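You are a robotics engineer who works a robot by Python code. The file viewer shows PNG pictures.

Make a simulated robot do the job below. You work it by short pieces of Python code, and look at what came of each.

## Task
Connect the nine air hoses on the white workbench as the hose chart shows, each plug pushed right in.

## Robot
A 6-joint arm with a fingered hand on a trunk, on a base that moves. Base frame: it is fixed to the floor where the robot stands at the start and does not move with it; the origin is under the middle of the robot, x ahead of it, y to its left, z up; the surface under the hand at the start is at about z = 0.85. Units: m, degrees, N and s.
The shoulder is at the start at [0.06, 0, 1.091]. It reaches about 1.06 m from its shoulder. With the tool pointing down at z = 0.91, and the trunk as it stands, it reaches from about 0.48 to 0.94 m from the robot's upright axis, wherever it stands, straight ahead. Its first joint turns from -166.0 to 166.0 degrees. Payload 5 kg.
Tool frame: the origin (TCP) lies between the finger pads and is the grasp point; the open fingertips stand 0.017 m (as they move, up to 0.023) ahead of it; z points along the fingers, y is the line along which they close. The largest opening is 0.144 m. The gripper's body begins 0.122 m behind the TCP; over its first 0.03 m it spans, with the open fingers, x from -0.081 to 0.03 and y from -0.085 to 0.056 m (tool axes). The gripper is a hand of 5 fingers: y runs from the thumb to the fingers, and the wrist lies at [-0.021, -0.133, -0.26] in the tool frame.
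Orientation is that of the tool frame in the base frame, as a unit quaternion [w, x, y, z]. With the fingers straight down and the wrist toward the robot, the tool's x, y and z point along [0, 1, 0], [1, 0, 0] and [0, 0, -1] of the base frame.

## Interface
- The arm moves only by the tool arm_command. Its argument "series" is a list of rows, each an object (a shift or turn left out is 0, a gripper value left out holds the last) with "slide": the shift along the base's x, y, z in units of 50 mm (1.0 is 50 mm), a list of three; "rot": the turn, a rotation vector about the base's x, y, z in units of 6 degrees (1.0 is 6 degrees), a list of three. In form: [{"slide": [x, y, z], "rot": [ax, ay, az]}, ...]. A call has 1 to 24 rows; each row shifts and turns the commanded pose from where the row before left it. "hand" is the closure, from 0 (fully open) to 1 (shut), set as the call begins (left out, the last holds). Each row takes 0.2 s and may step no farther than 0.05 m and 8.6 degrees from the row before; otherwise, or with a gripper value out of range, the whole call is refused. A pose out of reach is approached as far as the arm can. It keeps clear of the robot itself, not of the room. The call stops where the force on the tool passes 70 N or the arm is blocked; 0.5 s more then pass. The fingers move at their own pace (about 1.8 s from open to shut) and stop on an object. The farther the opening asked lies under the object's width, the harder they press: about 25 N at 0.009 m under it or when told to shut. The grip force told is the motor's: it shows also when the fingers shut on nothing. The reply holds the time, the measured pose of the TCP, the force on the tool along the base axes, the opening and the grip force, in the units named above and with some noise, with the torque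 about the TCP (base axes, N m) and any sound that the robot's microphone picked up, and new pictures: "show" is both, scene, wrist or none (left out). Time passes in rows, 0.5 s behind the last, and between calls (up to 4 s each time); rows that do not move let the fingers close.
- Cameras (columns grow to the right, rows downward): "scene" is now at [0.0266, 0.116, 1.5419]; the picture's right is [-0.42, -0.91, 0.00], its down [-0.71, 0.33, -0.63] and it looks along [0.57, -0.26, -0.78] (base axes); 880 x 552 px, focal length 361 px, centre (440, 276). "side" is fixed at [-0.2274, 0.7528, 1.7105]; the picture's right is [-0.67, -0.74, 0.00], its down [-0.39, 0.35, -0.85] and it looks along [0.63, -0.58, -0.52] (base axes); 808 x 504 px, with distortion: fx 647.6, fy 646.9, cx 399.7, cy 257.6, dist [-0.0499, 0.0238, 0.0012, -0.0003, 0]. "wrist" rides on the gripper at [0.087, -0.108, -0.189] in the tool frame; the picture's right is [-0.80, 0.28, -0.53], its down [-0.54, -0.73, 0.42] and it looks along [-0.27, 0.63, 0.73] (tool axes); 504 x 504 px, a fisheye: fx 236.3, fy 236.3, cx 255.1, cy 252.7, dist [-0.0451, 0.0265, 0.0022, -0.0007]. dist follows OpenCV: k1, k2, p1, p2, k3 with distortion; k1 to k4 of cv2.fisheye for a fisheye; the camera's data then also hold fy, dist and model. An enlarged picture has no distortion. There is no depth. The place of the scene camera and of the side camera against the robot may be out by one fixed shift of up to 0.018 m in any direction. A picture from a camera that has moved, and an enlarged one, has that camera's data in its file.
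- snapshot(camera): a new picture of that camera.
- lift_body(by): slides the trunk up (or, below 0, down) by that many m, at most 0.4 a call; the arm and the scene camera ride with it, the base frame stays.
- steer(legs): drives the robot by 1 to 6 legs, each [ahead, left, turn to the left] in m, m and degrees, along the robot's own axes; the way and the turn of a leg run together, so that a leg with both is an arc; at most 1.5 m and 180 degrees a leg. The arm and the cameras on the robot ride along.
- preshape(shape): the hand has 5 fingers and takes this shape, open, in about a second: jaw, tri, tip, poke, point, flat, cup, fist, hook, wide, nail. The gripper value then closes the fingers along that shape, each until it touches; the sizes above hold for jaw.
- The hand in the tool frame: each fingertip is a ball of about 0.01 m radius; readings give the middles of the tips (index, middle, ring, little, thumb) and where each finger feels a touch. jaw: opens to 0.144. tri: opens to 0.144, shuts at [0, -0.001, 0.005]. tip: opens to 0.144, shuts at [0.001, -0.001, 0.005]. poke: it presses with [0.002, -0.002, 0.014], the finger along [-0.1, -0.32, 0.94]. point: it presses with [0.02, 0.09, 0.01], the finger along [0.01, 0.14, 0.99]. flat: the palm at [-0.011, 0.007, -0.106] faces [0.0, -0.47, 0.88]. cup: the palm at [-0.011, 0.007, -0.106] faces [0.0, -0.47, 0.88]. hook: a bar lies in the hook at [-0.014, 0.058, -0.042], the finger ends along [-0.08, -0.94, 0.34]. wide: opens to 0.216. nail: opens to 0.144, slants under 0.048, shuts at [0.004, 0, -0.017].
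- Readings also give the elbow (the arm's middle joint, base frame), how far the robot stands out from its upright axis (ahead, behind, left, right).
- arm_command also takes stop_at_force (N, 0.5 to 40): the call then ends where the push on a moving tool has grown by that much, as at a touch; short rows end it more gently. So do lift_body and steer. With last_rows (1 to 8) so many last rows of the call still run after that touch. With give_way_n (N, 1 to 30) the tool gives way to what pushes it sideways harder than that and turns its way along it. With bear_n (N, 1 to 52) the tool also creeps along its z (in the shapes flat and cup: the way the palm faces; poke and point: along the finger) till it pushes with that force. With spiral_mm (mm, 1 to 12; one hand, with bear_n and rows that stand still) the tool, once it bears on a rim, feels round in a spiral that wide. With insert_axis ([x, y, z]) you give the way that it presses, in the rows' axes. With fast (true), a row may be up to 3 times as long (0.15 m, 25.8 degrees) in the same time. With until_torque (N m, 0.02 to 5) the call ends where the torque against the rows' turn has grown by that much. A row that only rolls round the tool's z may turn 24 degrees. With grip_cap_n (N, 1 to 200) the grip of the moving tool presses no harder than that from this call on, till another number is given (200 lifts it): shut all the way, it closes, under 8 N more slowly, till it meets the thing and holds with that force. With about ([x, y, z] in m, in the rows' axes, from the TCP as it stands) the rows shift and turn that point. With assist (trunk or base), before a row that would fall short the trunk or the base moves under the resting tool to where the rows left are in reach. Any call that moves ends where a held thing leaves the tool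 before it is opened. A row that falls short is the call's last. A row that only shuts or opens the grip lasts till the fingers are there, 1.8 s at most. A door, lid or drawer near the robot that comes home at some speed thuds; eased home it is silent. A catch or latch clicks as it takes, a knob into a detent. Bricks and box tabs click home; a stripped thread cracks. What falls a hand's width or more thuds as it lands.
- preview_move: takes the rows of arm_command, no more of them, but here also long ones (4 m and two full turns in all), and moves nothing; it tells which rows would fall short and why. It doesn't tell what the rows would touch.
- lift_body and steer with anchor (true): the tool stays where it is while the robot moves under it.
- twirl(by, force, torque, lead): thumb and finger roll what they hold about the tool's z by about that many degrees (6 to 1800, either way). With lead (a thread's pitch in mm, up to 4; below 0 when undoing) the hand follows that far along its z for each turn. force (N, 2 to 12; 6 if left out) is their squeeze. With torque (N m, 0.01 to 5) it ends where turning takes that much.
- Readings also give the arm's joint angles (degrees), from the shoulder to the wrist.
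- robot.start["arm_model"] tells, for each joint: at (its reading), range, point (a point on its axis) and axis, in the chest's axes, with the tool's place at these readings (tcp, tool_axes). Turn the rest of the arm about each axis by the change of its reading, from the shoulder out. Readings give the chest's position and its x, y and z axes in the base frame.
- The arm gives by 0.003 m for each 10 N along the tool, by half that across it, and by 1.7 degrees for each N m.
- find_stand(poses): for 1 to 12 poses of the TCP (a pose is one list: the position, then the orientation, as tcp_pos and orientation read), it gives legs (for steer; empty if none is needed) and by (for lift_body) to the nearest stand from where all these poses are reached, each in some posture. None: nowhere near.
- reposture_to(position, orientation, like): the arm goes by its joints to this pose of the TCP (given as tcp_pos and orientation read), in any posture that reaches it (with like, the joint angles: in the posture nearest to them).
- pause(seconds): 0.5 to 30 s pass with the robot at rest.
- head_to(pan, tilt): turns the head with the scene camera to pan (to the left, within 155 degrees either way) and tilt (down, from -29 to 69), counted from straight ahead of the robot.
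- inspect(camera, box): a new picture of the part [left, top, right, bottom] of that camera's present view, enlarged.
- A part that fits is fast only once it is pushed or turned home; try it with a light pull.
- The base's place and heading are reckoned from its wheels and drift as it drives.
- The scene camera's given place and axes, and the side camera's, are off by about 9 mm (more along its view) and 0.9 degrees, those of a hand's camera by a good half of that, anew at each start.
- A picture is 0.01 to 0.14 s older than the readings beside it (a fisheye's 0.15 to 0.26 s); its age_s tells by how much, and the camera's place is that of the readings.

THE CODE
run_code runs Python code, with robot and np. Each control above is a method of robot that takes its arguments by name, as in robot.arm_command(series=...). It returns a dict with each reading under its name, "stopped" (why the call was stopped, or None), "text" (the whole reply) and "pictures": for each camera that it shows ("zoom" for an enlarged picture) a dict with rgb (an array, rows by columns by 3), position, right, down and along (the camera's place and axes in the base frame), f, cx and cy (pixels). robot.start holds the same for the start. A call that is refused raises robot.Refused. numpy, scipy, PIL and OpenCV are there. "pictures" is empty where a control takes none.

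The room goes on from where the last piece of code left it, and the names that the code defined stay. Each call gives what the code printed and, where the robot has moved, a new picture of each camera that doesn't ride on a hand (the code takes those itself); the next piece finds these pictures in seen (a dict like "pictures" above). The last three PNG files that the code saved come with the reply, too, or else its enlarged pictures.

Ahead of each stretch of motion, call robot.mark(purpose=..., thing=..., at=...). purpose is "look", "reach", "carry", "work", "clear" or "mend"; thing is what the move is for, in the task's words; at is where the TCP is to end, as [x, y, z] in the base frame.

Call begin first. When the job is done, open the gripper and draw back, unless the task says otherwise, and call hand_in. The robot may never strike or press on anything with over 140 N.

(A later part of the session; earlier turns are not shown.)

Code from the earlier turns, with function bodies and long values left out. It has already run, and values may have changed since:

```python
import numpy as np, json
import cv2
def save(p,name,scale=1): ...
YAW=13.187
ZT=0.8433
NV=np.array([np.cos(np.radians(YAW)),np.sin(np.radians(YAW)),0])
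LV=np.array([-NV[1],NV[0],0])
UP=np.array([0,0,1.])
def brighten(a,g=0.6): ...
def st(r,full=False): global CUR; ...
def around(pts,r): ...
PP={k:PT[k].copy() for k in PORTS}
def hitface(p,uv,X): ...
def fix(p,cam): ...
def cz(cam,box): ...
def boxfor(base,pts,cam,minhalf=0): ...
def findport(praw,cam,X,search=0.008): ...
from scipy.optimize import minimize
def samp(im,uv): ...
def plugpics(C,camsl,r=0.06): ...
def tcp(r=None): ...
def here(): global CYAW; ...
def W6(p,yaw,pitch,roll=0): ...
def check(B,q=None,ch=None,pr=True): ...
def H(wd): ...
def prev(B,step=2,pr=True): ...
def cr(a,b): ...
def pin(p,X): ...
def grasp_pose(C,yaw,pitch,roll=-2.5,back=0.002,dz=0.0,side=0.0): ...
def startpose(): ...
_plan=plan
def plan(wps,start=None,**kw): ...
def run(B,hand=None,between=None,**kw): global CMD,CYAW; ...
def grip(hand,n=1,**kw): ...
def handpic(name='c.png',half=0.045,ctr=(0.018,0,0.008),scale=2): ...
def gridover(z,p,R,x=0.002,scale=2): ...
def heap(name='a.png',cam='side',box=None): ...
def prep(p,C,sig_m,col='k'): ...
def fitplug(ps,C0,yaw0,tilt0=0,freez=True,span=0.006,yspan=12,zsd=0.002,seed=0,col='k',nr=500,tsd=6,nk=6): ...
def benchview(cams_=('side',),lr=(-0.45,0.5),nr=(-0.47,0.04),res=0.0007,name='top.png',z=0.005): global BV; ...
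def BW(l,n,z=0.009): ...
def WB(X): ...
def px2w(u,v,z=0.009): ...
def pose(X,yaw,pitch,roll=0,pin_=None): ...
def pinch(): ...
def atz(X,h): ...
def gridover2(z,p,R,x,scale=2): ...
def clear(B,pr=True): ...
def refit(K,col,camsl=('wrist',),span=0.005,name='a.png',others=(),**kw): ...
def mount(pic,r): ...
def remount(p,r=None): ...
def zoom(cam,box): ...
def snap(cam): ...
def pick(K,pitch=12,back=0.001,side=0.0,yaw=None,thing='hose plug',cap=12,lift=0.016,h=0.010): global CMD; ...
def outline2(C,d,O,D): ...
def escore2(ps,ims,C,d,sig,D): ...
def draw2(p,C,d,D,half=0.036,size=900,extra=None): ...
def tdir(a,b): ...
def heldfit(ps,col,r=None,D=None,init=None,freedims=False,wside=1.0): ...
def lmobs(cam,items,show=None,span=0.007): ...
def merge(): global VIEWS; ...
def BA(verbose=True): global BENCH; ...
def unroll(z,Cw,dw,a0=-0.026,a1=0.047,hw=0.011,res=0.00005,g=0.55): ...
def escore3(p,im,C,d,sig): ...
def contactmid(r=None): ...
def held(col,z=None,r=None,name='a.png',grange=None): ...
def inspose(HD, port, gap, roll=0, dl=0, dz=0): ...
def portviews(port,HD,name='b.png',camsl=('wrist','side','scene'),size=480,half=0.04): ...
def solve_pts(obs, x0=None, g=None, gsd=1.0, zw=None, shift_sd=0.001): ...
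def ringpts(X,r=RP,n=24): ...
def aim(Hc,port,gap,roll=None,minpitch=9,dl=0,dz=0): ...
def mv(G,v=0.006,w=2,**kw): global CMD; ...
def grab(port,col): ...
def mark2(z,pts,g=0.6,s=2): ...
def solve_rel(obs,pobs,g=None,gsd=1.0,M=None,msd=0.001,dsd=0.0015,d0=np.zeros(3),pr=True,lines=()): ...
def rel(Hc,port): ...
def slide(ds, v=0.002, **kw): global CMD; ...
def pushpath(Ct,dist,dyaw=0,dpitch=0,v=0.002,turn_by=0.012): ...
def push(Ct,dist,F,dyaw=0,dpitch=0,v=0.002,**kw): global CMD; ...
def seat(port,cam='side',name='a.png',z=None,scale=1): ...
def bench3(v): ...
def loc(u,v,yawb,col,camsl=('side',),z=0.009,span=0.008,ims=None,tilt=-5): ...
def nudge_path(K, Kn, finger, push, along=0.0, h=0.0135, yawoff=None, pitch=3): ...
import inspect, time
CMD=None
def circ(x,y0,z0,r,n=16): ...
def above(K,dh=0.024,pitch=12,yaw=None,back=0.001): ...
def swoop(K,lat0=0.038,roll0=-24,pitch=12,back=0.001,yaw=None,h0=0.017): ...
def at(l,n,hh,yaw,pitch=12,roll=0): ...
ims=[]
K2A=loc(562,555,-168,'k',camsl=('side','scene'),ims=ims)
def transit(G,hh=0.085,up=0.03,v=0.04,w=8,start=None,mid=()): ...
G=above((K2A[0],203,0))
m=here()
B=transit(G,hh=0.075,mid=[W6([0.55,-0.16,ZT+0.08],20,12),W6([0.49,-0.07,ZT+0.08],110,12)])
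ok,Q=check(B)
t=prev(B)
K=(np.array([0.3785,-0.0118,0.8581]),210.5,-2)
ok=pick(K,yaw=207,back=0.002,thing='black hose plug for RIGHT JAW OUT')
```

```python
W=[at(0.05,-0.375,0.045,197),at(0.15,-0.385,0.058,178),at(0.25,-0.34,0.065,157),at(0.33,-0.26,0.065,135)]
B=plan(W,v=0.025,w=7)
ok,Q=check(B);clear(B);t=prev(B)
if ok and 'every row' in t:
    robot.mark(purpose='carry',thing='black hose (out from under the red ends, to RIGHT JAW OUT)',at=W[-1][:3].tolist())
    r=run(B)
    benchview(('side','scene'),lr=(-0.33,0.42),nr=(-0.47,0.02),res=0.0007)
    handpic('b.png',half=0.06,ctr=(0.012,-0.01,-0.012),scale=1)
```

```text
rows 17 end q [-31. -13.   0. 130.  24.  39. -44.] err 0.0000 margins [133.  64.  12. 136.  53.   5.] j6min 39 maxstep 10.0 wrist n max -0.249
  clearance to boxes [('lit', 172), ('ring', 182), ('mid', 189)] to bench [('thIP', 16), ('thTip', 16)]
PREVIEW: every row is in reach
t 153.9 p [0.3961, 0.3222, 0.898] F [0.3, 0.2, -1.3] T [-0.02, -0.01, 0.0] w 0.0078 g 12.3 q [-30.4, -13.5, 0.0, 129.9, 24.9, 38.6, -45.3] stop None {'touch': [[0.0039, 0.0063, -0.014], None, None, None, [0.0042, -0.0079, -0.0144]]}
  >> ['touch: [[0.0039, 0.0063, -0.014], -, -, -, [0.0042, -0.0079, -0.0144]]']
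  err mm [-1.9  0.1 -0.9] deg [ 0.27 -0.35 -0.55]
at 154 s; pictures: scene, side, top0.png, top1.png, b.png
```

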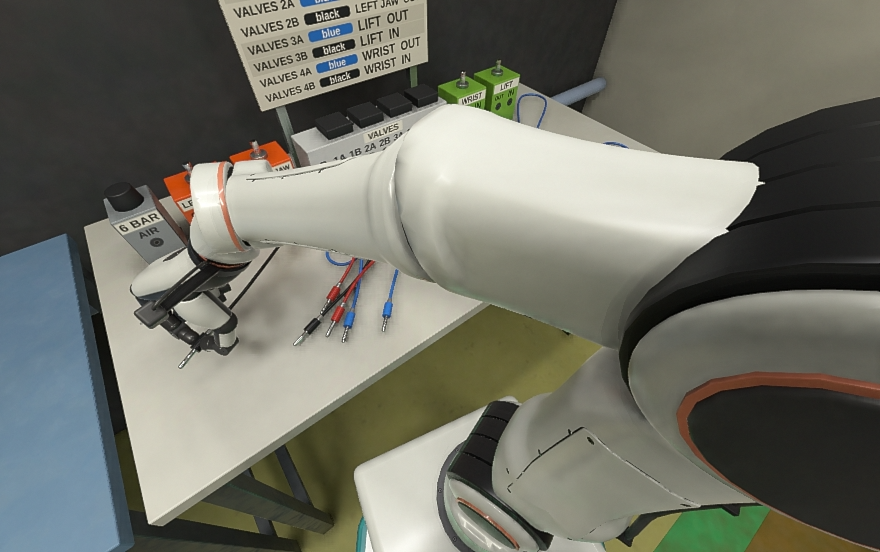

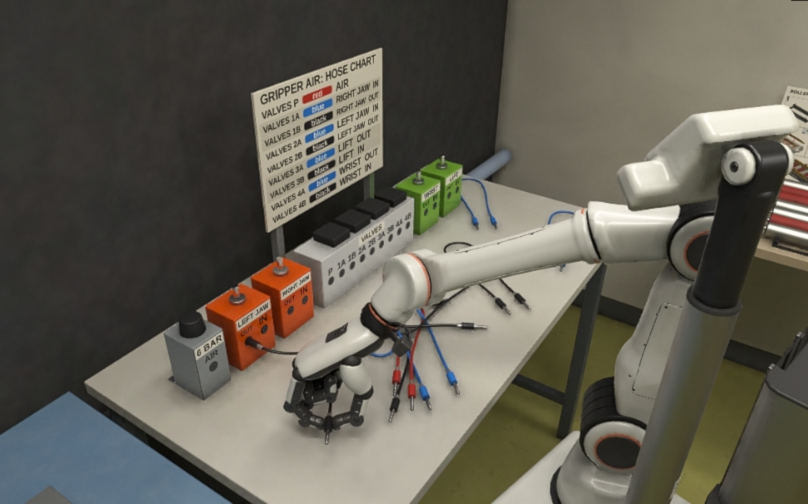

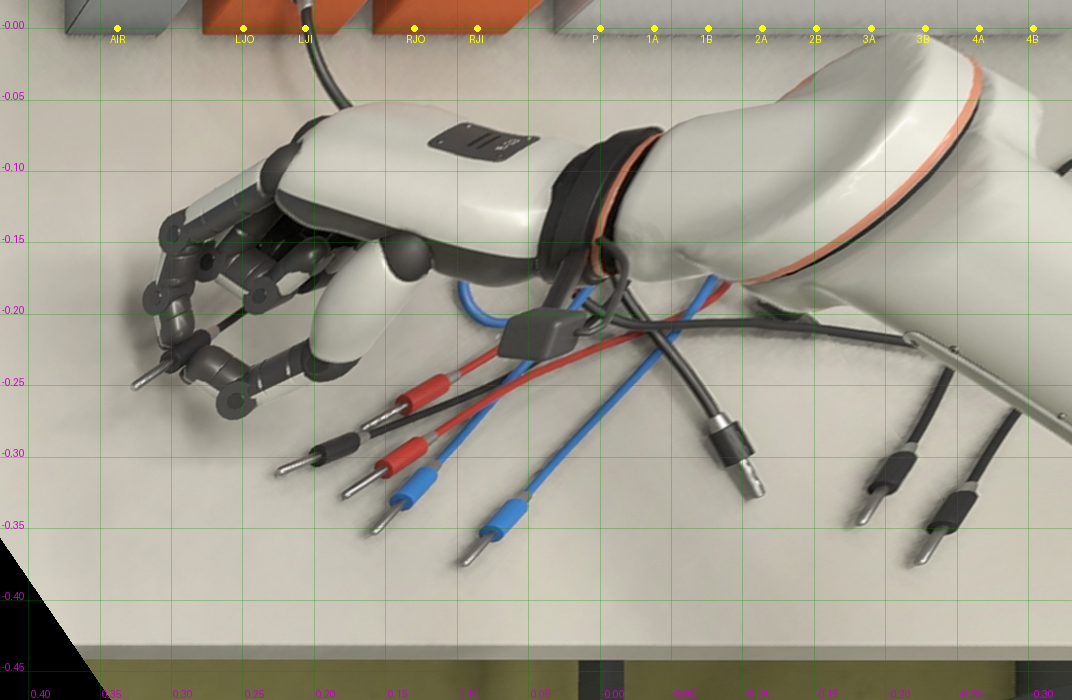

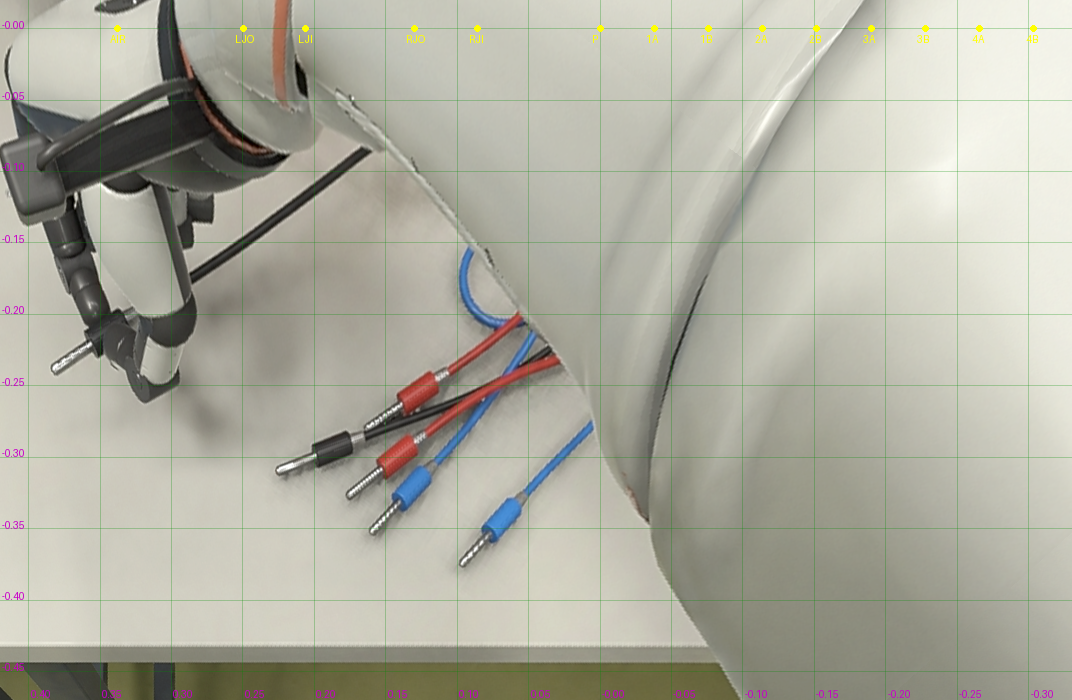

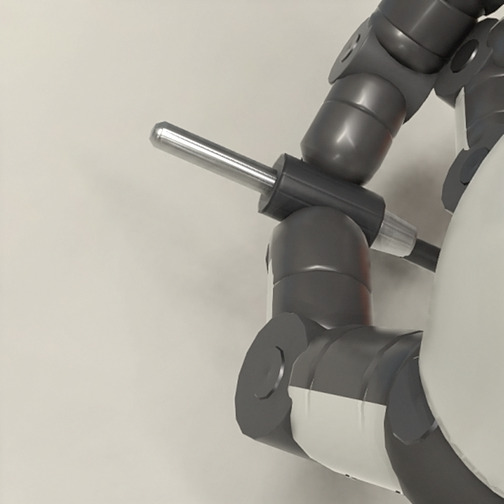

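```python
def handcaps(r=None):
    r=r or CUR;p,R=tcp(r);ti=np.array(r['fingertips'][0]);tt=np.array(r['fingertips'][4])
    ip=tt+[-0.003,-0.030,-0.004];mcp=np.array([0.004,-0.052,-0.06]);dip=ti+[0,0.026,-0.009];pip=np.array([0.006,ti[1]*0.6+0.049,-0.055])
    cs=[(tt,ip,0.0118),(ip+[0.003,0,0],ip-[0.003,0,0],0.015),(ip,mcp,0.0135),(mcp,[0.008,-0.04,-0.09],0.019),([0.008,-0.04,-0.09],[0,-0.05,-0.14],0.027),(ti,dip,0.0103),(dip,pip,0.012),(pip,[0.012,0.035,-0.1],0.0135),
        ([-0.016,0.0,-0.058],[-0.018,0.04,-0.055],0.012),([-0.018,0.04,-0.055],[-0.012,0.035,-0.1],0.0135),([-0.012,0,-0.082],[-0.016,0,-0.058],0.0115),
        ([-0.038,-0.002,-0.068],[-0.04,0.04,-0.06],0.012),([-0.04,0.04,-0.06],[-0.036,0.035,-0.1],0.0135),([-0.035,-0.007,-0.093],[-0.038,-0.002,-0.068],0.0115),
        ([-0.06,-0.002,-0.075],[-0.065,0.038,-0.072],0.012),([-0.052,-0.007,-0.1],[-0.06,-0.002,-0.075],0.0115),([0.005,0.02,-0.11],[-0.055,0.02,-0.11],0.024),([0.0,-0.02,-0.14],[-0.045,-0.02,-0.14],0.03),([-0.021,-0.05,-0.16],[-0.021,-0.133,-0.26],0.045)]
    return [(p+R@np.array(a,float),p+R@np.array(b,float),rr) for a,b,rr in cs]
def hidden(P,O,caps,grow=0.0007):
    V=O-P;V/=np.linalg.norm(V,axis=1)[:,None];hid=np.zeros(len(P),bool)
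    for a,b,rr in caps:
        for s in np.linspace(0,1,7):
            c=a+s*(b-a);t=np.einsum('ij,ij->i',c-P,V);dd=np.linalg.norm(c-P-t[:,None]*V,axis=1);hid|=(t>0.002)&(dd<rr+grow)
    return hid
RB,RPN,HB,TIPL=0.00725,0.00305,0.0128,0.0422
_A=dict(sl=np.linspace(-0.0115,0.0115,12),pn=np.linspace(0.0145,0.0395,14),cn=np.linspace(-0.0215,-0.014,5))
_ph=np.radians(np.arange(-60,61,20))
def outl(C,d,O):
    v=C-O;v=v/np.linalg.norm(v);s=cr(d,v);s/=np.linalg.norm(s);m=cr(s,d);m=m*np.sign(m@v);dv=d@v;mv_=m@v   # m: away from the camera
    P=[];N=[];T=[]
    for sg in(-1,1):
        for t,a,r in((0,_A['sl'],np.full(12,RB)),(1,_A['pn'],np.full(14,RPN)),(6,_A['cn'],0.0050-(-0.0128-_A['cn'])/0.0097*0.0014)):
            P.append(np.c_[a,sg*r,0*a]);N.append(np.tile([0,sg,0],(len(a),1)));T.append(np.full(len(a),t))
    def rim(a,r,side,t,ph=_ph):
        sn,cs=np.sin(ph),np.cos(ph)*side;P.append(np.c_[np.full(len(ph),a),r*sn,r*cs]);n=np.c_[-cs*mv_,sn*dv,cs*dv];n/=np.linalg.norm(n,axis=1)[:,None]
        n*=np.sign(-cs*mv_)[:,None]*np.sign(a);N.append(n);T.append(np.full(len(ph),t))
    for a,t in((HB,2),(-HB,3)):
        facing=np.sign(a)*dv<0;rim(a,RB-0.0003,1 if facing else -1,t)
        if facing and abs(dv)>0.15: rim(a,RB-0.0003,-1,4)
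        else: rim(a,RB-0.0003,-1,9)
    rim(TIPL-0.0002,0.0016,1 if dv<0 else -1,5,np.radians([-60,-20,20,60]))
    P=np.vstack(P);N=np.vstack(N);T=np.concatenate(T)
    # hidden by the sleeve, pin or cone
    L=np.array([dv,0,mv_]);hid=np.zeros(len(P),bool)
    for a0,a1,r,ts in((-HB,HB,RB,(1,6,5)),(HB,TIPL,RPN,(2,)),(-0.0225,-HB,0.0047,(3,)),(-0.05,-0.0225,0.003,(3,6))):
        k=np.isin(T,ts)
        for t in(0.001,0.002,0.004,0.006,0.009,0.013):
            Q=P-t*L;hid|=k&(Q[:,0]>a0)&(Q[:,0]<a1)&(np.hypot(Q[:,1],Q[:,2])<r+0.0002)
    M=np.array([d,s,m]);return C+P@M,N@M,np.where(hid,9,T)
WT={0:1.0,1:1.3,2:0.9,3:0.7,4:0.5,5:1.2,6:0.8,9:0}
WTA=np.array([WT.get(i,0) for i in range(10)])
def esc(p,im,C,d,sig,vis):
    P,N,T=outl(C,d,p['position']);df=samp(im,pin(p,P-N*sig))-samp(im,pin(p,P+N*sig));g=np.sqrt((df[:,:3]**2).sum(1))
    sl=(T==0)|(T==2)|(T==3);s=np.where(sl,0.5*df[:,3]+0.6*np.tanh(g/45),0.8*np.tanh(g/25))
    return (WTA[T]*vis*s).sum()/60
def fit3(ps,C0,d0,col,span=0.003,aspan=14,nr=500,seed=0,caps=None,csd=0.003,asd=12,shift=None,pr=True,wts=None):
    caps=handcaps() if caps is None else caps;rng=np.random.default_rng(seed);e1=cr(UP,d0);e1/=np.linalg.norm(e1);e2=cr(d0,e1);wts=wts or [1]*len(ps)
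    def ps_(x): d=d0+np.radians(x[3]*2)*e1+np.radians(x[4]*2)*e2;return C0+(x[0]*d0+x[1]*e1+x[2]*e2)*0.001,d/np.linalg.norm(d)
    xs=None;xb=np.zeros(5)
    for sig in(0.0011,0.00055,0.00028):
        ims=[prep(p,C0,sig*0.8,col) for p in ps];C,d=ps_(xb)
        vis=[~hidden(outl(C,d,p['position'])[0],p['position'],caps) for p in ps]
        def f(x):
            C,d=ps_(x);return -sum(w*esc(p,im,C,d,sig,v) for p,im,v,w in zip(ps,ims,vis,wts))+0.01*((x[1]**2+x[2]**2)*(0.001/csd)**2+(x[3]**2+x[4]**2)*(2/asd)**2)
        if xs is None:
            c=rng.uniform(-1,1,(nr,5))*[span*1600,span*1000,span*1000,aspan/2,aspan/2];c[0]=0;v=np.array([f(k) for k in c]);xs=c[np.argsort(v)[:7]]
        rs=sorted([minimize(f,k,method='Nelder-Mead',options=dict(initial_simplex=np.vstack([k,k+np.eye(5)*sig*1100]),xatol=0.03,fatol=2e-4,maxfev=260)) for k in xs],key=lambda r:r.fun);xs=[]
        for r in rs:
            if all(np.abs(r.x-k).max()>0.4 for k in xs): xs.append(r.x)
        xs=xs[:4];xb=xs[0]
    C,d=ps_(xb);sc=[round(float(esc(p,im,C,d,sig,v)),2) for p,im,v in zip(ps,ims,vis)]
    alt=[(round(float(r.fun-rs[0].fun),3),((ps_(r.x)[0]+TIPL*ps_(r.x)[1]-C-TIPL*d)*1000).round(1).tolist()) for r in rs[1:] if np.abs(r.x-xb).max()>0.4]
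    p,R=tcp();Ct=R.T@(C-p);dt=R.T@d
    Hc=dict(C=Ct,d=dt,tip=Ct+TIPL*dt,yaw=np.degrees(np.arcsin(dt[1])),pitch=np.degrees(np.arctan2(dt[2],dt[0])),Cw=C,dw=d,tipw=C+TIPL*d,dl=np.zeros(3),vis=vis)
    if pr: print('fit3 C',Ct.round(4),'yaw %.1f pitch %.1f'%(Hc['yaw'],Hc['pitch']),'scores',sc,'alt',alt)
    return Hc
def draw3(p,C,d,vis=None,half=0.04,size=520,extra=None,g=0.6,ctr=0.012):
    P,N,T=outl(C,d,p['position']);c=pin(p,(C+ctr*d)[None])[0];k=size/2/(half*p['f']/((C-p['position'])@p['along']))
    M=np.array([[k,0,size/2-k*c[0]],[0,k,size/2-k*c[1]]]);im=cv2.warpAffine(brighten(p['rgb'],g),M,(size,size),flags=cv2.INTER_CUBIC)
    for i,q in enumerate(pin(p,P)):
        if T[i]!=9: cv2.circle(im,tuple(int(v) for v in np.round((M@np.r_[q,1])*16)),20 if vis is None or vis[i] else 12,(255,255,0) if vis is None or vis[i] else (255,0,255),-1,cv2.LINE_AA,4)
    if extra is not None:
        for q in pin(p,np.atleast_2d(extra)): cv2.circle(im,tuple(int(v) for v in np.round((M@np.r_[q,1])*16)),16,(0,255,0),-1,cv2.LINE_AA,4)
    return im
p,R=tcp();C0=p+R@[0.004,-0.002,-0.012];d0=R@tdir(0,10)
PS=plugpics(C0+0.01*d0,['wrist','side','scene'],0.04)
t0=time.time();Hc=fit3(PS,C0,d0,'k');print(time.time()-t0)
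save(np.hstack([draw3(z,Hc['Cw'],Hc['dw'],v) for z,v in zip(PS,Hc['vis'])]),'a.png')
```

```text
fit3 C [ 0.0032 -0.0011 -0.0135] yaw -2.7 pitch 12.3 scores [0.55, 0.58, 0.65] alt []
20.23161554336548
at 154 s; pictures: a.png
```

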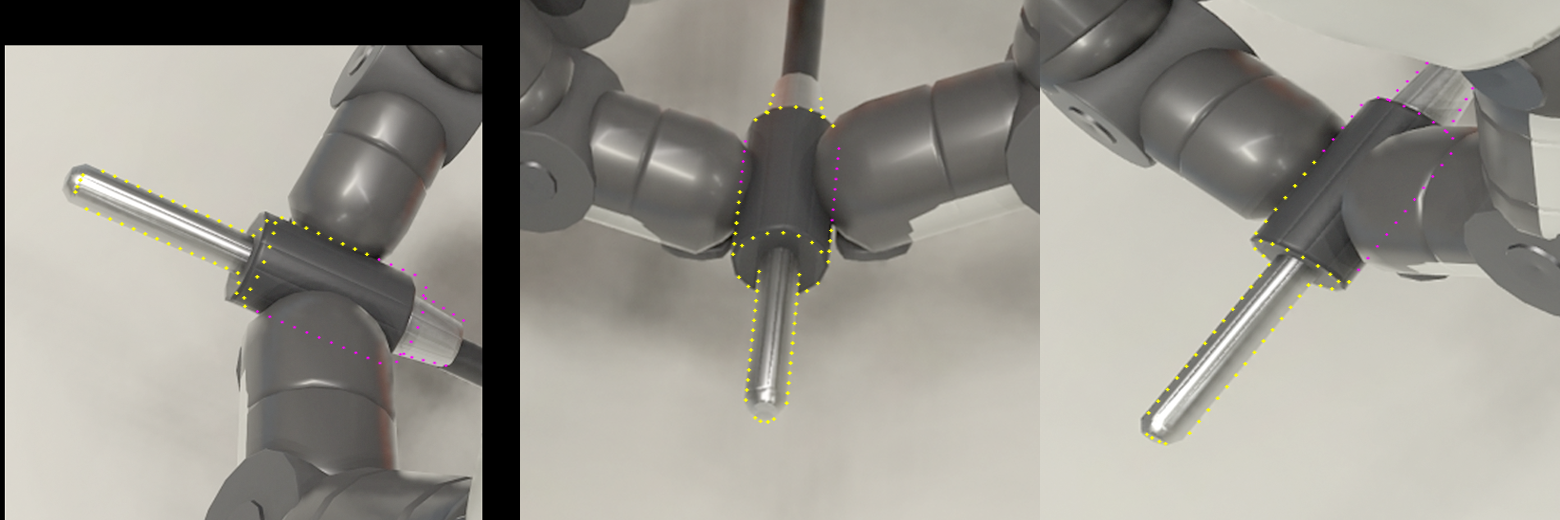

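```python
src=inspect.getsource(fit3).replace("vis=[~hidden(outl(C,d,p['position'])[0],p['position'],caps) for p in ps]","vis=[~hidden(outl(C,d,p['position'])[0],p['position'],caps if np.linalg.norm(p['position']-C)>0.35 else [caps[0],caps[1],caps[5]]) for p in ps]")
FIT3SRC=src;exec(src)
def preins(Hc,port,gap=0.02,roll=15): return inspose(Hc,port,gap,roll)
HD=dict(Hc);HD['C']=np.array([0.004,-0.0015,-0.012]);HD['d']=tdir(-3,12);HD['tip']=HD['C']+TIPL*HD['d']
G=preins(HD,'RJO',0.022,15);print(G)
W=[at(0.315,-0.185,0.085,100),at(0.235,-0.125,0.092,55,12,6),G+np.r_[-0.018*NV+0.022*LV+0.014*UP,10,0,-2],G]
B=plan(W,v=0.025,w=7)
ok,Q=check(B);c=clear(B);t=prev(B)
if ok and 'every row' in t and c>0.005:
    robot.mark(purpose='carry',thing='black hose plug to RIGHT JAW OUT',at=G[:3].tolist())
    r=run(B)
    benchview(('side',),lr=(-0.33,0.42),nr=(-0.47,0.02),res=0.0007)
    p,R=tcp();C0=p+R@HD['C'];d0=R@HD['d']
    PS=plugpics(C0+0.018*d0,['wrist','side','scene'],0.048)
    save(np.hstack([draw3(z,C0,d0,half=0.052,ctr=0.02,extra=ringpts(PP['RJO'])) for z in PS]),'a.png')
```

```text
[ 0.6317  0.1727  0.8962 10.0744 11.1971 14.9703]
rows 20 end q [-24.  17.   0.  92. -49.  82.  95.] err 0.0000 margins [125.  71.  18. 113.  82.  77.] j6min 31 maxstep 16.0 wrist n max -0.133
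  clearance to boxes [('thenar', 52), ('thIP', 53), ('thTip', 54)] to bench [('ixDIP', 47), ('ixTip', 47)]
PREVIEW: every row is in reach
t 159.0 p [0.6323, 0.1727, 0.8967] F [0.5, 0.3, -0.2] T [-0.01, -0.01, 0.03] w 0.0078 g 11.8 q [-24.4, 16.1, 0.0, 93.1, -49.3, 81.8, 94.7] stop None {'touch': [[0.0042, 0.0061, -0.0134], None, None, None, [0.0043, -0.0084, -0.0162]]}
  >> ['touch: [[0.0042, 0.0061, -0.0134], -, -, -, [0.0043, -0.0084, -0.0162]]']
  err mm [ 0.6 -0.   0.5] deg [ 0.23  0.13 -0.22]
at 159 s; pictures: scene, side, top0.png, a.png
```

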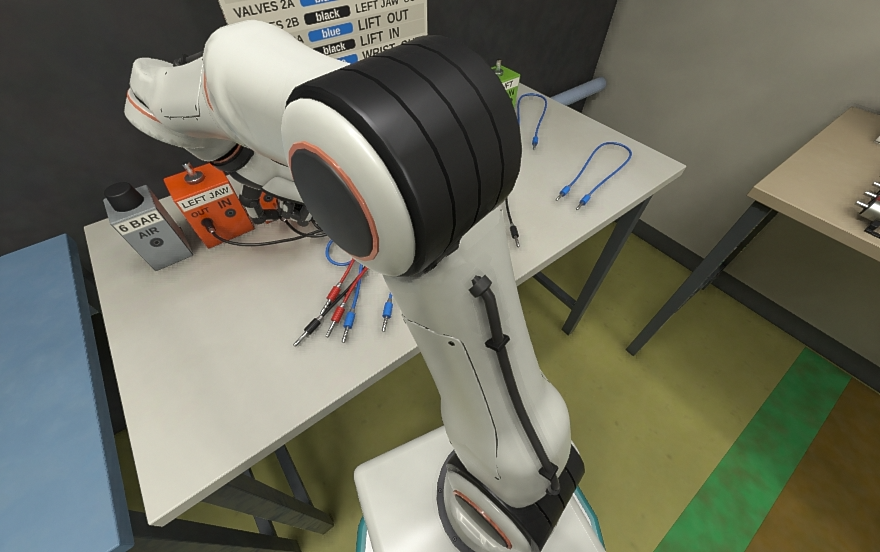

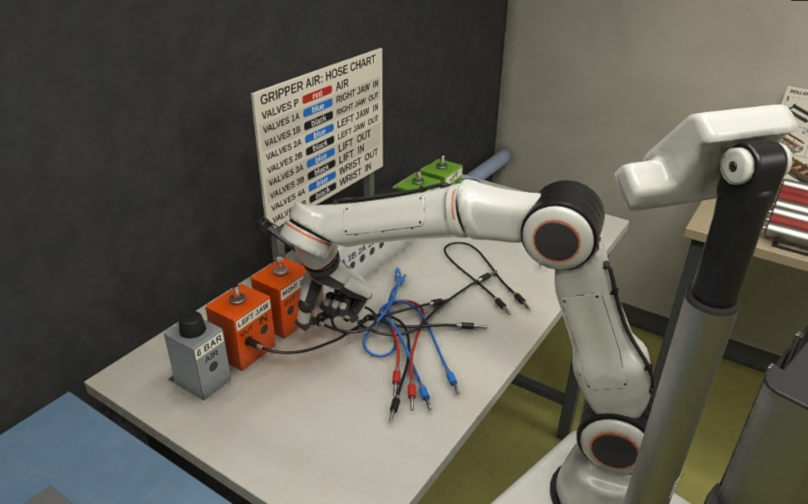

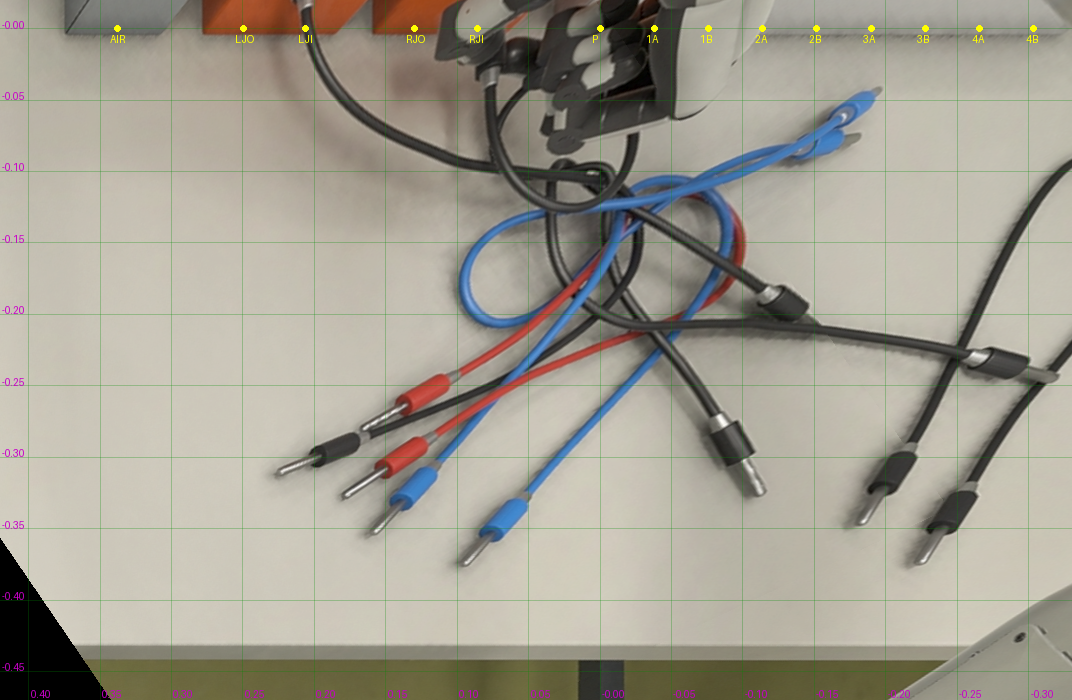

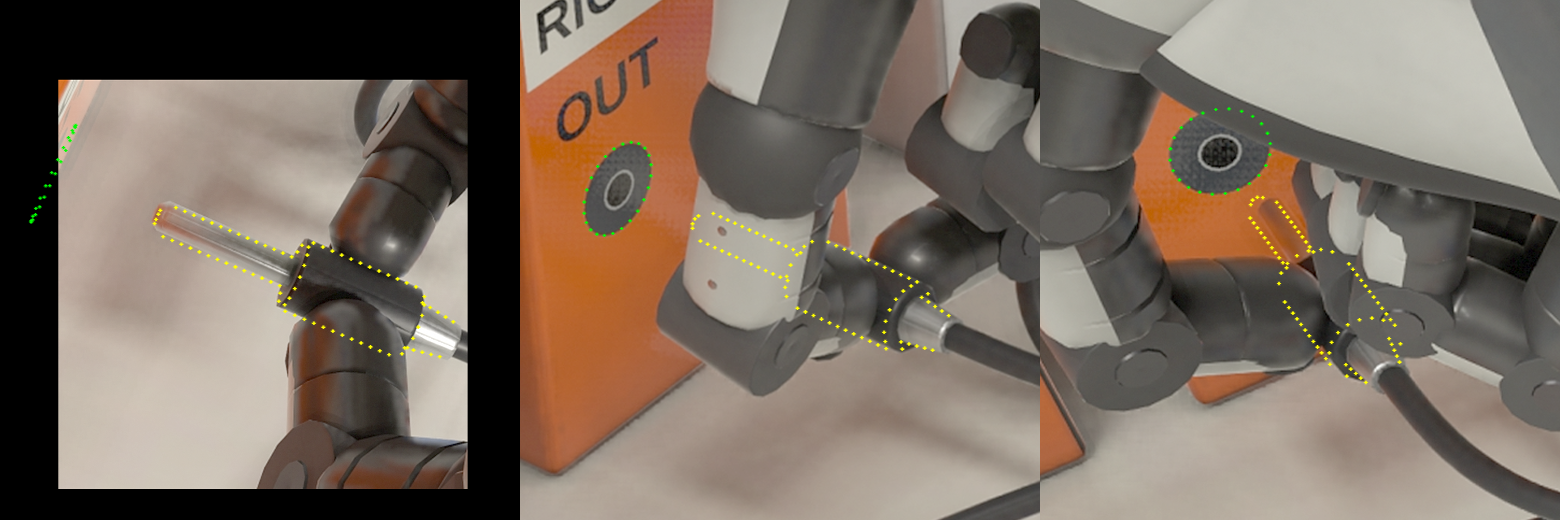

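```python
def portshift(port,pr=True,half=0.022):
    X=PP[port];z=plugpics(X,['wrist'],half)[0];v=X-z['position'];v/=np.linalg.norm(v);s=cr(NV,v);s/=np.linalg.norm(s);e=cr(v,s);e*=np.sign(e@NV)
    g=cv2.GaussianBlur(z['rgb'].max(2).astype(np.float32),(0,0),1.0);mpp=np.linalg.norm(X-z['position'])/z['f']
    ring=pin(z,ringpts(X,0.0101,48));c=pin(z,X[None])[0];tn=np.roll(ring,-1,0)-np.roll(ring,1,0);nn=np.c_[tn[:,1],-tn[:,0]];nn/=np.linalg.norm(nn,axis=1)[:,None];nn*=np.sign(((ring-c)*nn).sum(1))[:,None]
    out=ring+nn*0.0004/mpp;inn=pin(z,ringpts(X,0.0078,48));J=np.array([pin(z,(X+0.001*k)[None])[0]-c for k in(e,s)])
    best=[]
    for a in np.arange(-5,5.01,0.1):
        for b in np.arange(-5,5.01,0.2):
            o=a*J[0]+b*J[1];df=samp(g,out+o)-samp(g,inn+o);best.append((np.mean(np.tanh(df/50)),a,b))
    sc,a,b=max(best);sh=(a*e+b*s)*0.001
    if pr: print('portshift n %.1f s %.1f score %.2f graze %.1f'%(a,b,sc,np.degrees(np.arcsin(v@NV))))
    z2=dict(z);z2['position']=z['position']-sh
    return sh,sc,z2
sh,sc,z2=portshift('RJO')
save(mark2(z2,ringpts(PP['RJO'],n=12)),'b.png')
```

```text
portshift n 1.2 s 1.2 score 0.65 graze 2.0
at 159 s; pictures: b.png
```

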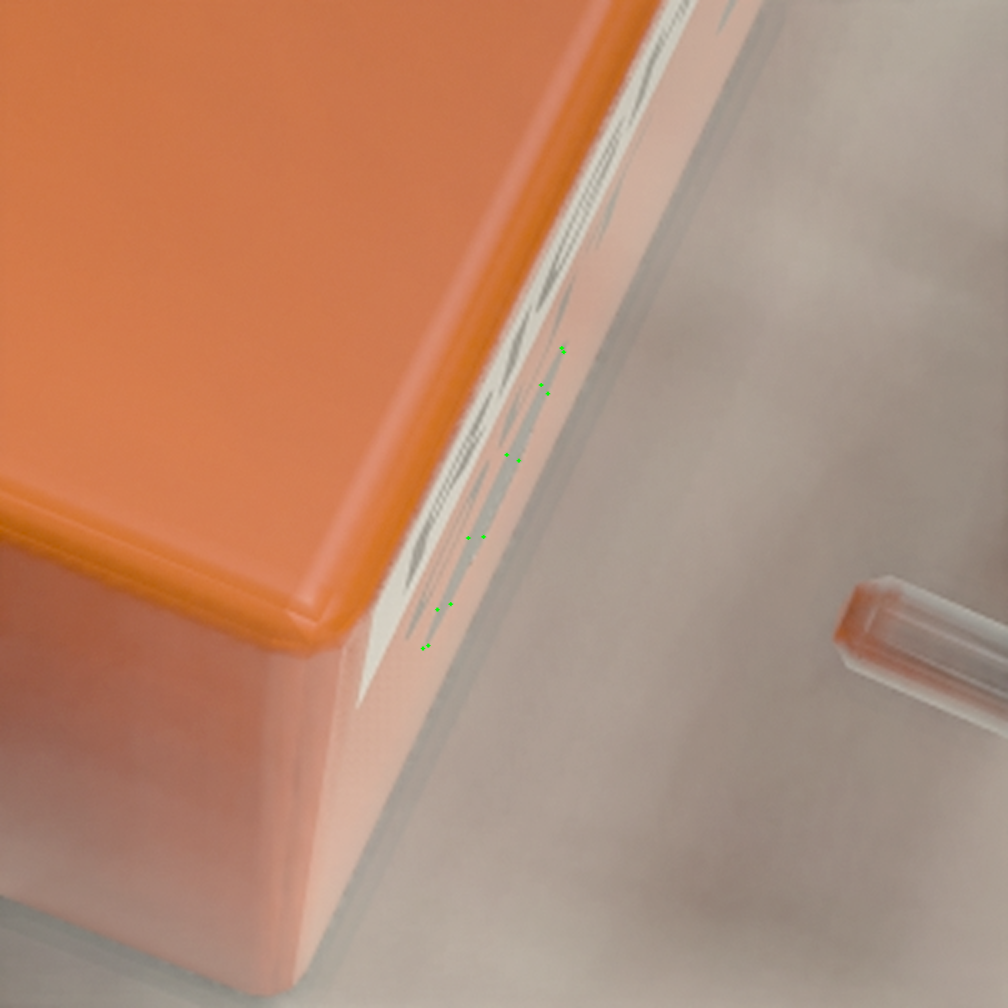

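```python
WSH=np.zeros(3)
def shifted(z,sh): q=dict(z);q['position']=z['position']-sh;return q
def measure(port,col,HD=None,camsl=('wrist','side','scene'),wsh=None,name='a.png',span=0.003,aspan=14,wts=None,half=0.045,size=520):
    global WSH,PS
    p,R=tcp();C0=p+R@(np.array([0.004,-0.0015,-0.012]) if HD is None else HD['C']);d0=R@(tdir(-3,12) if HD is None else HD['d'])
    if wsh is None:
        sh,sc,z2=portshift(port)
        if sc>0.3: WSH=sh
        else: print('  port not found in wrist, keeping old shift')
    else: WSH=wsh
    PS=[]
    for cam in camsl:
        base=snap(cam);z=cz(cam,boxfor(base,around(np.array([C0-0.02*d0,C0+0.042*d0]),0.016),cam,30))
        if cam=='wrist': z=shifted(z,WSH)
        else:
            zz=zoom(cam,boxfor(base,around(PP[port],0.022),cam,25));uv,s,_=findport(zz,cam,PP[port],0.004)
            if s>0.8:
                X=hitface(fix(zz,cam),uv,PP[port])-PP[port];print('  ',cam,'port off l %.1f z %.1f (%.2f)'%(X@LV*1000,X[2]*1000,s));z=shifted(z,X)
        PS.append(z)
    Hc=fit3(PS,C0,d0,col,span=span,aspan=aspan,wts=wts);Hc['e']=rel(Hc,port)
    if name: save(np.hstack([draw3(z,Hc['Cw'],Hc['dw'],v,half=half,size=size,ctr=0.014,extra=ringpts(PP[port],n=12)) for z,v in zip(PS,Hc['vis'])]),name)
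    return Hc
Hc=measure('RJO','k')
```

```text
portshift n 1.2 s 0.8 score 0.64 graze 2.0
   side port off l 0.0 z -0.2 (0.99)
fit3 C [ 0.0031 -0.0004 -0.0122] yaw -1.8 pitch 12.3 scores [0.68, 0.23, 0.31] alt []
  tip n,l,z [-22.4  -1.7  -0.1] axis yaw -0.8 tilt -0.5
at 159 s; pictures: a.png
```

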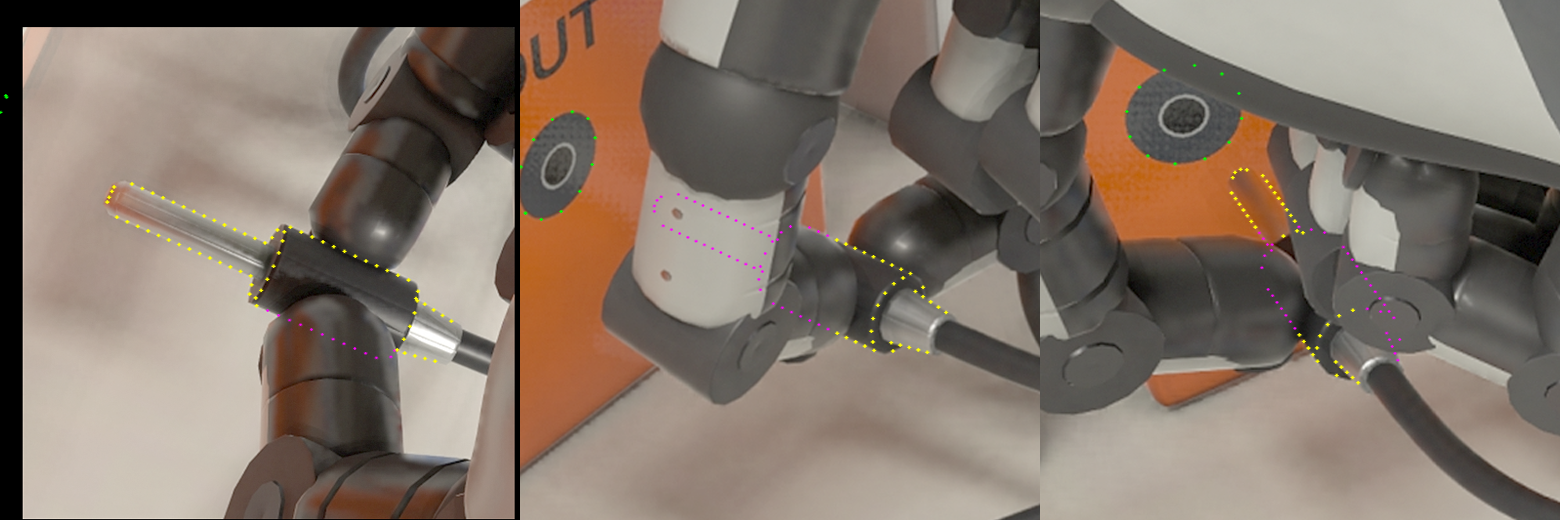

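```python
def enter(port,Hc,depth=0.013,F=4.5,roll=None,thing='hose plug',dl=0,dz=0):
    global CMD
    m=here();gap=-Hc['e'][0]/1000
    G1=aim(Hc,port,min(0.007,gap-0.002),roll,minpitch=6,dl=dl,dz=dz);G2=aim(Hc,port,-depth,roll,minpitch=6,dl=dl,dz=dz)
    for G in(G1,G2): G[3]=m[3]+(G[3]-m[3]+180)%360-180
    robot.mark(purpose='work',thing=thing+' into '+port,at=G2[:3].tolist())
    B1=_plan([G1],start=m,v=0.005,w=2.5,ease=False,nmin=2);B2=_plan([G2],start=G1,v=0.003,ease=False)
    B=np.vstack([B1,B2[1:]]);c=clear(B,pr=False)
    if c<0.002: clear(B);print('TOO CLOSE');return None
    r=run(B,stop_at_force=F);CMD=None;return tipnow(port,Hc)
def tipnow(port,Hc):
    p,R=tcp();e=np.array([NV,LV,UP])@(p+R@Hc['tip']-PP[port])*1000;print('  tip n,l,z',e.round(1),'F n,l,z',(np.array([NV,LV,UP])@CUR['wrist_force']).round(1));return e
def sideview(port,depth,name='a.png',camsl=('side','scene','wrist'),size=480):
    Cw=PP[port]+(depth-TIPL)*NV;ims=[]
    for z in plugpics(Cw,camsl,0.04): ims.append(draw3(z if np.linalg.norm(z['position']-Cw)>0.35 else shifted(z,WSH),Cw,NV,half=0.04,size=size,ctr=0.0))
    save(np.hstack(ims),name)
e=enter('RJO',Hc,thing='black hose plug')
sideview('RJO',e[0]/1000)
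```

```text
t 162.2 p [0.6648, 0.1824, 0.8954] F [-1.1, -1.6, 0.3] T [0.0, 0.0, -0.02] w 0.0078 g 11.9 q [-24.0, 21.0, 0.0, 86.6, -49.5, 82.6, 93.1] stop stopped in row 11: the force on the tool changed by as much as was asked; the commanded pose now lies on the row's line, as far along as the tool got {'touch': [[0.0041, 0.0063, -0.014], None, None, None, [0.0033, -0.0094, -0.0158]]}
  >> ['touch: [[0.0041, 0.0063, -0.014], -, -, -, [0.0033, -0.0094, -0.0158]]']
  tip n,l,z [11.4  0.8 -1. ] F n,l,z [-1.4 -1.3  0.3]
at 162 s; pictures: scene, side, a.png
```

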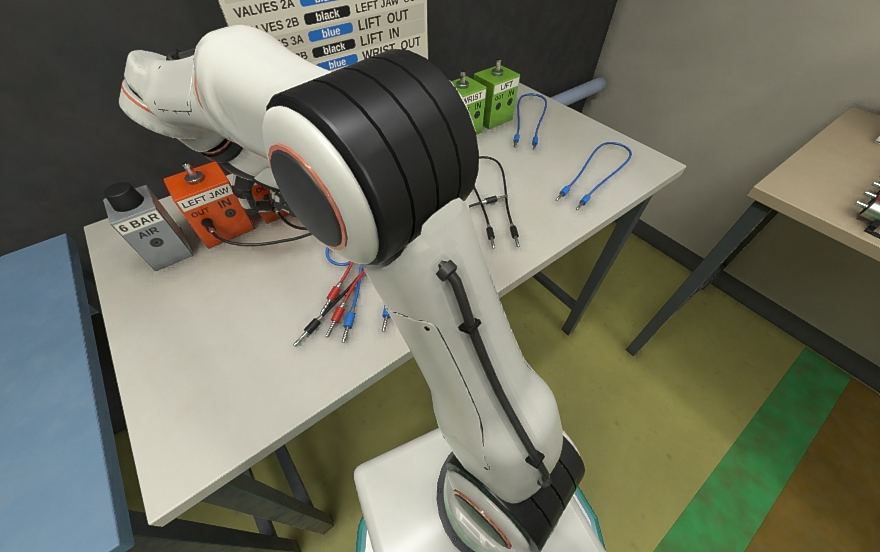

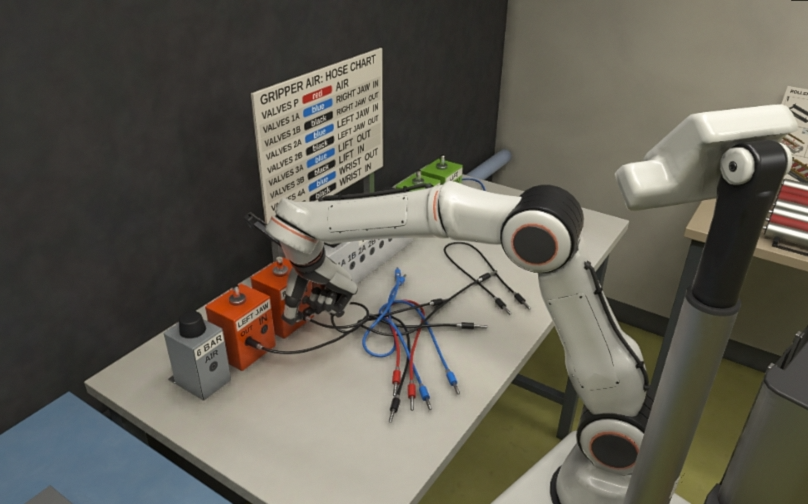

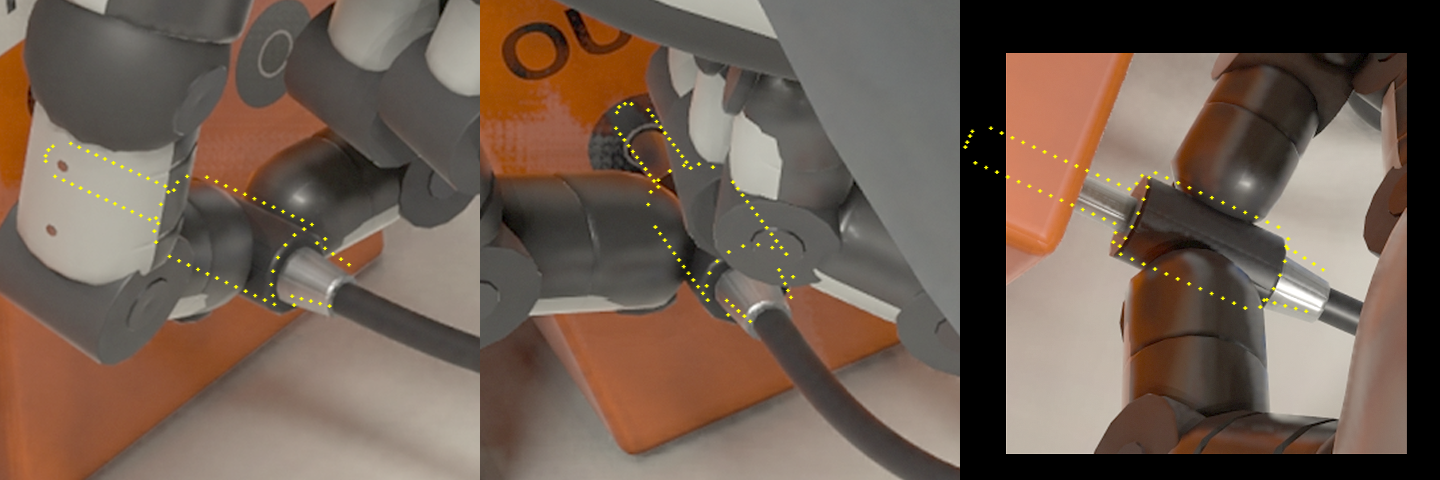

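```python
def regrip(port,Hc,depth,opening=0.02,behind=0.0088,dzt=-0.004,roll=None,pitch=None,cap=18):
    global CMD,PAH
    m=here();PAH=np.array([0.004,Hc['C'][1],Hc['C'][2]+dzt])
    X=PP[port]+(depth-TIPL-HB-behind)*NV;G=pose(X,YAW-1,np.clip(m[4],10,18) if pitch is None else pitch,m[5] if roll is None else roll,pin_=PAH);G[3]=m[3]+(G[3]-m[3]+180)%360-180
    B=_plan([G],start=m,v=0.008,w=4,nmin=2,ease=False);B=np.vstack([m,m,B])
    r=run(B,hand=H(opening),grip_cap_n=200);CMD=None
    r=grip(1.0,grip_cap_n=cap)
    return r
def press(port,depth,F=25,extra=0.009):
    r=push(PAH,0.0294-depth+extra,F,v=0.003)
    p,R=tcp();print('  pinch n',((p+R@PAH-PP[port])@NV*1000).round(1));return 'snap' in r['text'] or 'click' in r['text']
r=slide([(0.004,-0.0005,0.0007)],v=0.002,stop_at_force=6)
e=tipnow('RJO',Hc);dep=e[0]/1000
r=regrip('RJO',Hc,dep)
sideview('RJO',dep)
```

```text
t 163.2 p [0.6668, 0.1832, 0.8956] F [-2.7, -0.6, 0.8] T [-0.01, -0.06, -0.03] w 0.0078 g 12.0 q [-23.9, 21.6, 0.0, 85.6, -49.6, 83.0, 92.7] stop None {'touch': [[0.0037, 0.0049, -0.014], None, None, None, [0.003, -0.0089, -0.0151]]}
  >> ['touch: [[0.0037, 0.0049, -0.014], -, -, -, [0.003, -0.0089, -0.0151]]']
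  err mm [-2.   0.4 -0.5] deg [-0.13 -0.13  0.03]
  moved n,l,z [2.1 0.3 0.2] F n,l,z [-2.8  0.   0.8]
  tip n,l,z [13.5  1.  -0.9] F n,l,z [-2.8  0.   0.8]
t 165.4 p [0.6474, 0.1765, 0.8933] F [0.6, -0.2, -0.5] T [0.03, -0.02, -0.03] w 0.0204 g 0.1 q [-24.1, 18.0, 0.0, 91.1, -49.0, 80.4, 94.0] stop None {}
  err mm [ 1.7 -1.6  0.8] deg [-0.37  0.12  0.03]
t 166.9 p [0.6477, 0.1769, 0.8936] F [-0.1, 1.2, 0.1] T [0.02, -0.01, -0.02] w 0.0029 g 11.4 q [-24.1, 18.1, 0.0, 91.0, -49.0, 80.3, 93.4] stop None {'touch': [[0.0053, 0.0016, -0.017], None, None, None, [0.0042, -0.0061, -0.0186]]}
  tips [0.0054, 0.0087, -0.0163] [0.0033, -0.0158, -0.0176] ['touch: [[0.0053, 0.0016, -0.017], -, -, -, [0.0042, -0.0061, -0.0186]]']
at 167 s; pictures: scene, side, a.png
```

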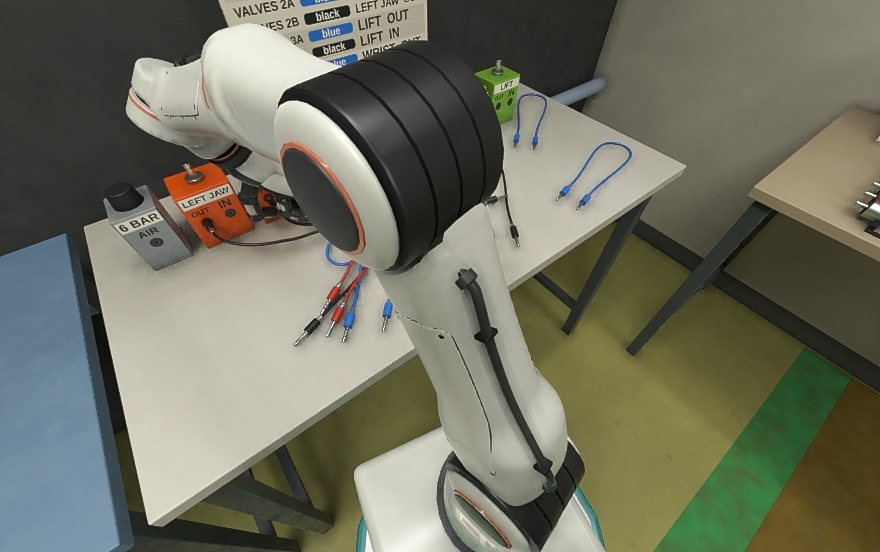

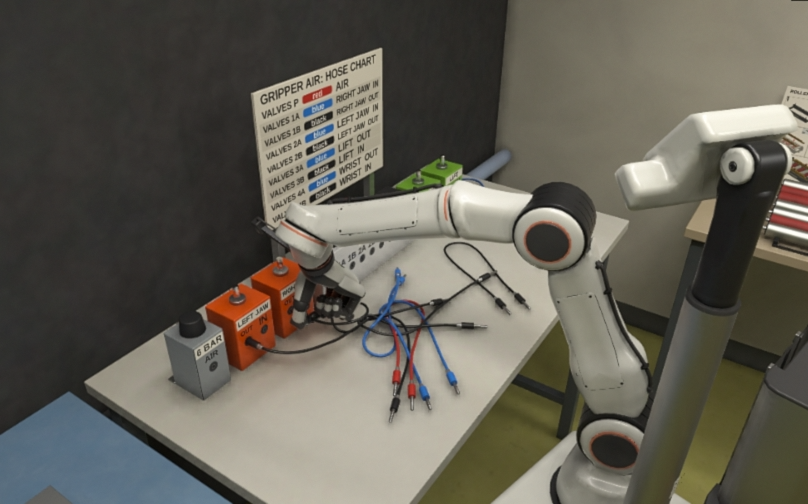

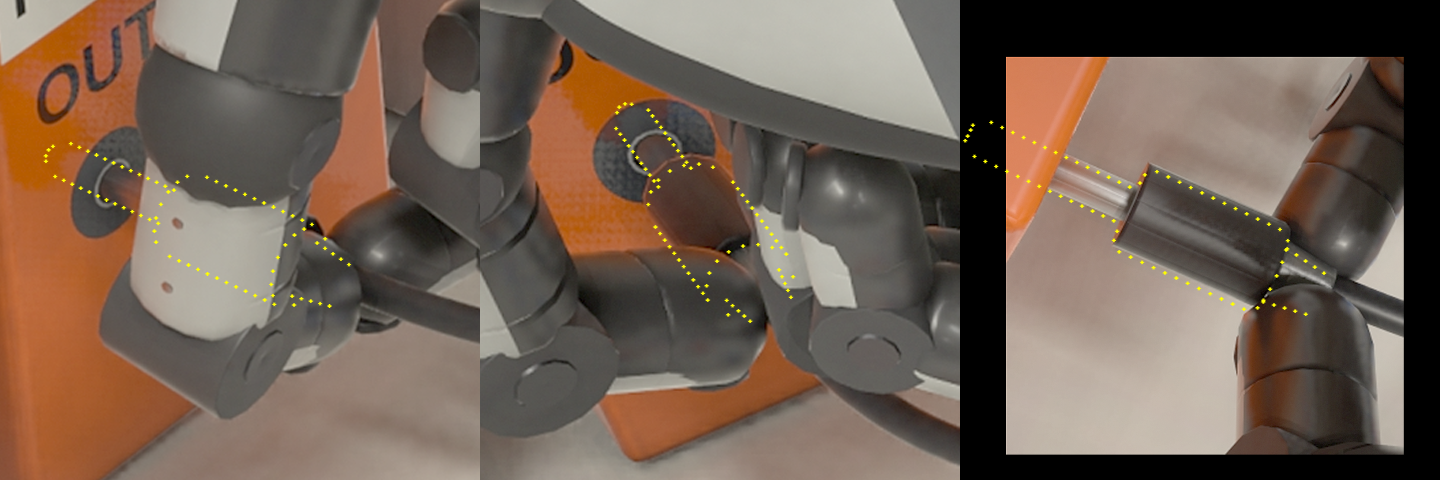

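```python
def pulltest(d=0.0055):
    F0=NV@np.array(CUR['wrist_force']);r=slide([(-d-max(0,-F0)*0.00022,0,0)],v=0.002);return NV@np.array(r['wrist_force'])
snapd=press('RJO',dep);print('snap',snapd)
if snapd:
    f=pulltest();print('pull',f)
    sideview('RJO',0.0294)
```

```text
t 169.5 p [0.6622, 0.1808, 0.8916] F [-8.6, -1.7, 0.7] T [-0.02, -0.11, -0.17] w 0.0021 g 18.2 q [-23.8, 20.8, 0.0, 87.4, -49.1, 81.6, 92.8] stop stopped in row 9: the force on the tool changed by as much as was asked; the commanded pose now lies on the row's line, as far along as the tool got {'touch': [[0.0107, 0.0033, -0.0158], None, None, None, [0.0042, -0.0063, -0.0179]], 'heard': 'snap'}
  >> ['touch: [[0.0107, 0.0033, -0.0158], -, -, -, [0.0042, -0.0063, -0.0179]]', 'heard: snap']
  moved n,l,z [15.   0.4 -2. ] F n,l,z [-8.8  0.3  0.7]
  pinch n -33.6
snap True
t 170.7 p [0.6599, 0.1802, 0.8929] F [8.9, 4.9, -1.2] T [-0.04, 0.19, 0.01] w 0.0013 g 17.9 q [-23.8, 20.2, 0.0, 88.0, -49.1, 81.6, 92.4] stop None {'touch': [[0.0091, 0.0016, -0.016], None, None, None, [0.0047, -0.0054, -0.0167]]}
  >> ['touch: [[0.0091, 0.0016, -0.016], -, -, -, [0.0047, -0.0054, -0.0167]]']
  err mm [4.9 1.1 1.3] deg [ 0.44 -0.07 -0.15]
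  moved n,l,z [-2.4 -0.1  1.3] F n,l,z [ 9.8  2.7 -1.2]
pull 9.782811950395699
at 171 s; pictures: scene, side, a.png
```

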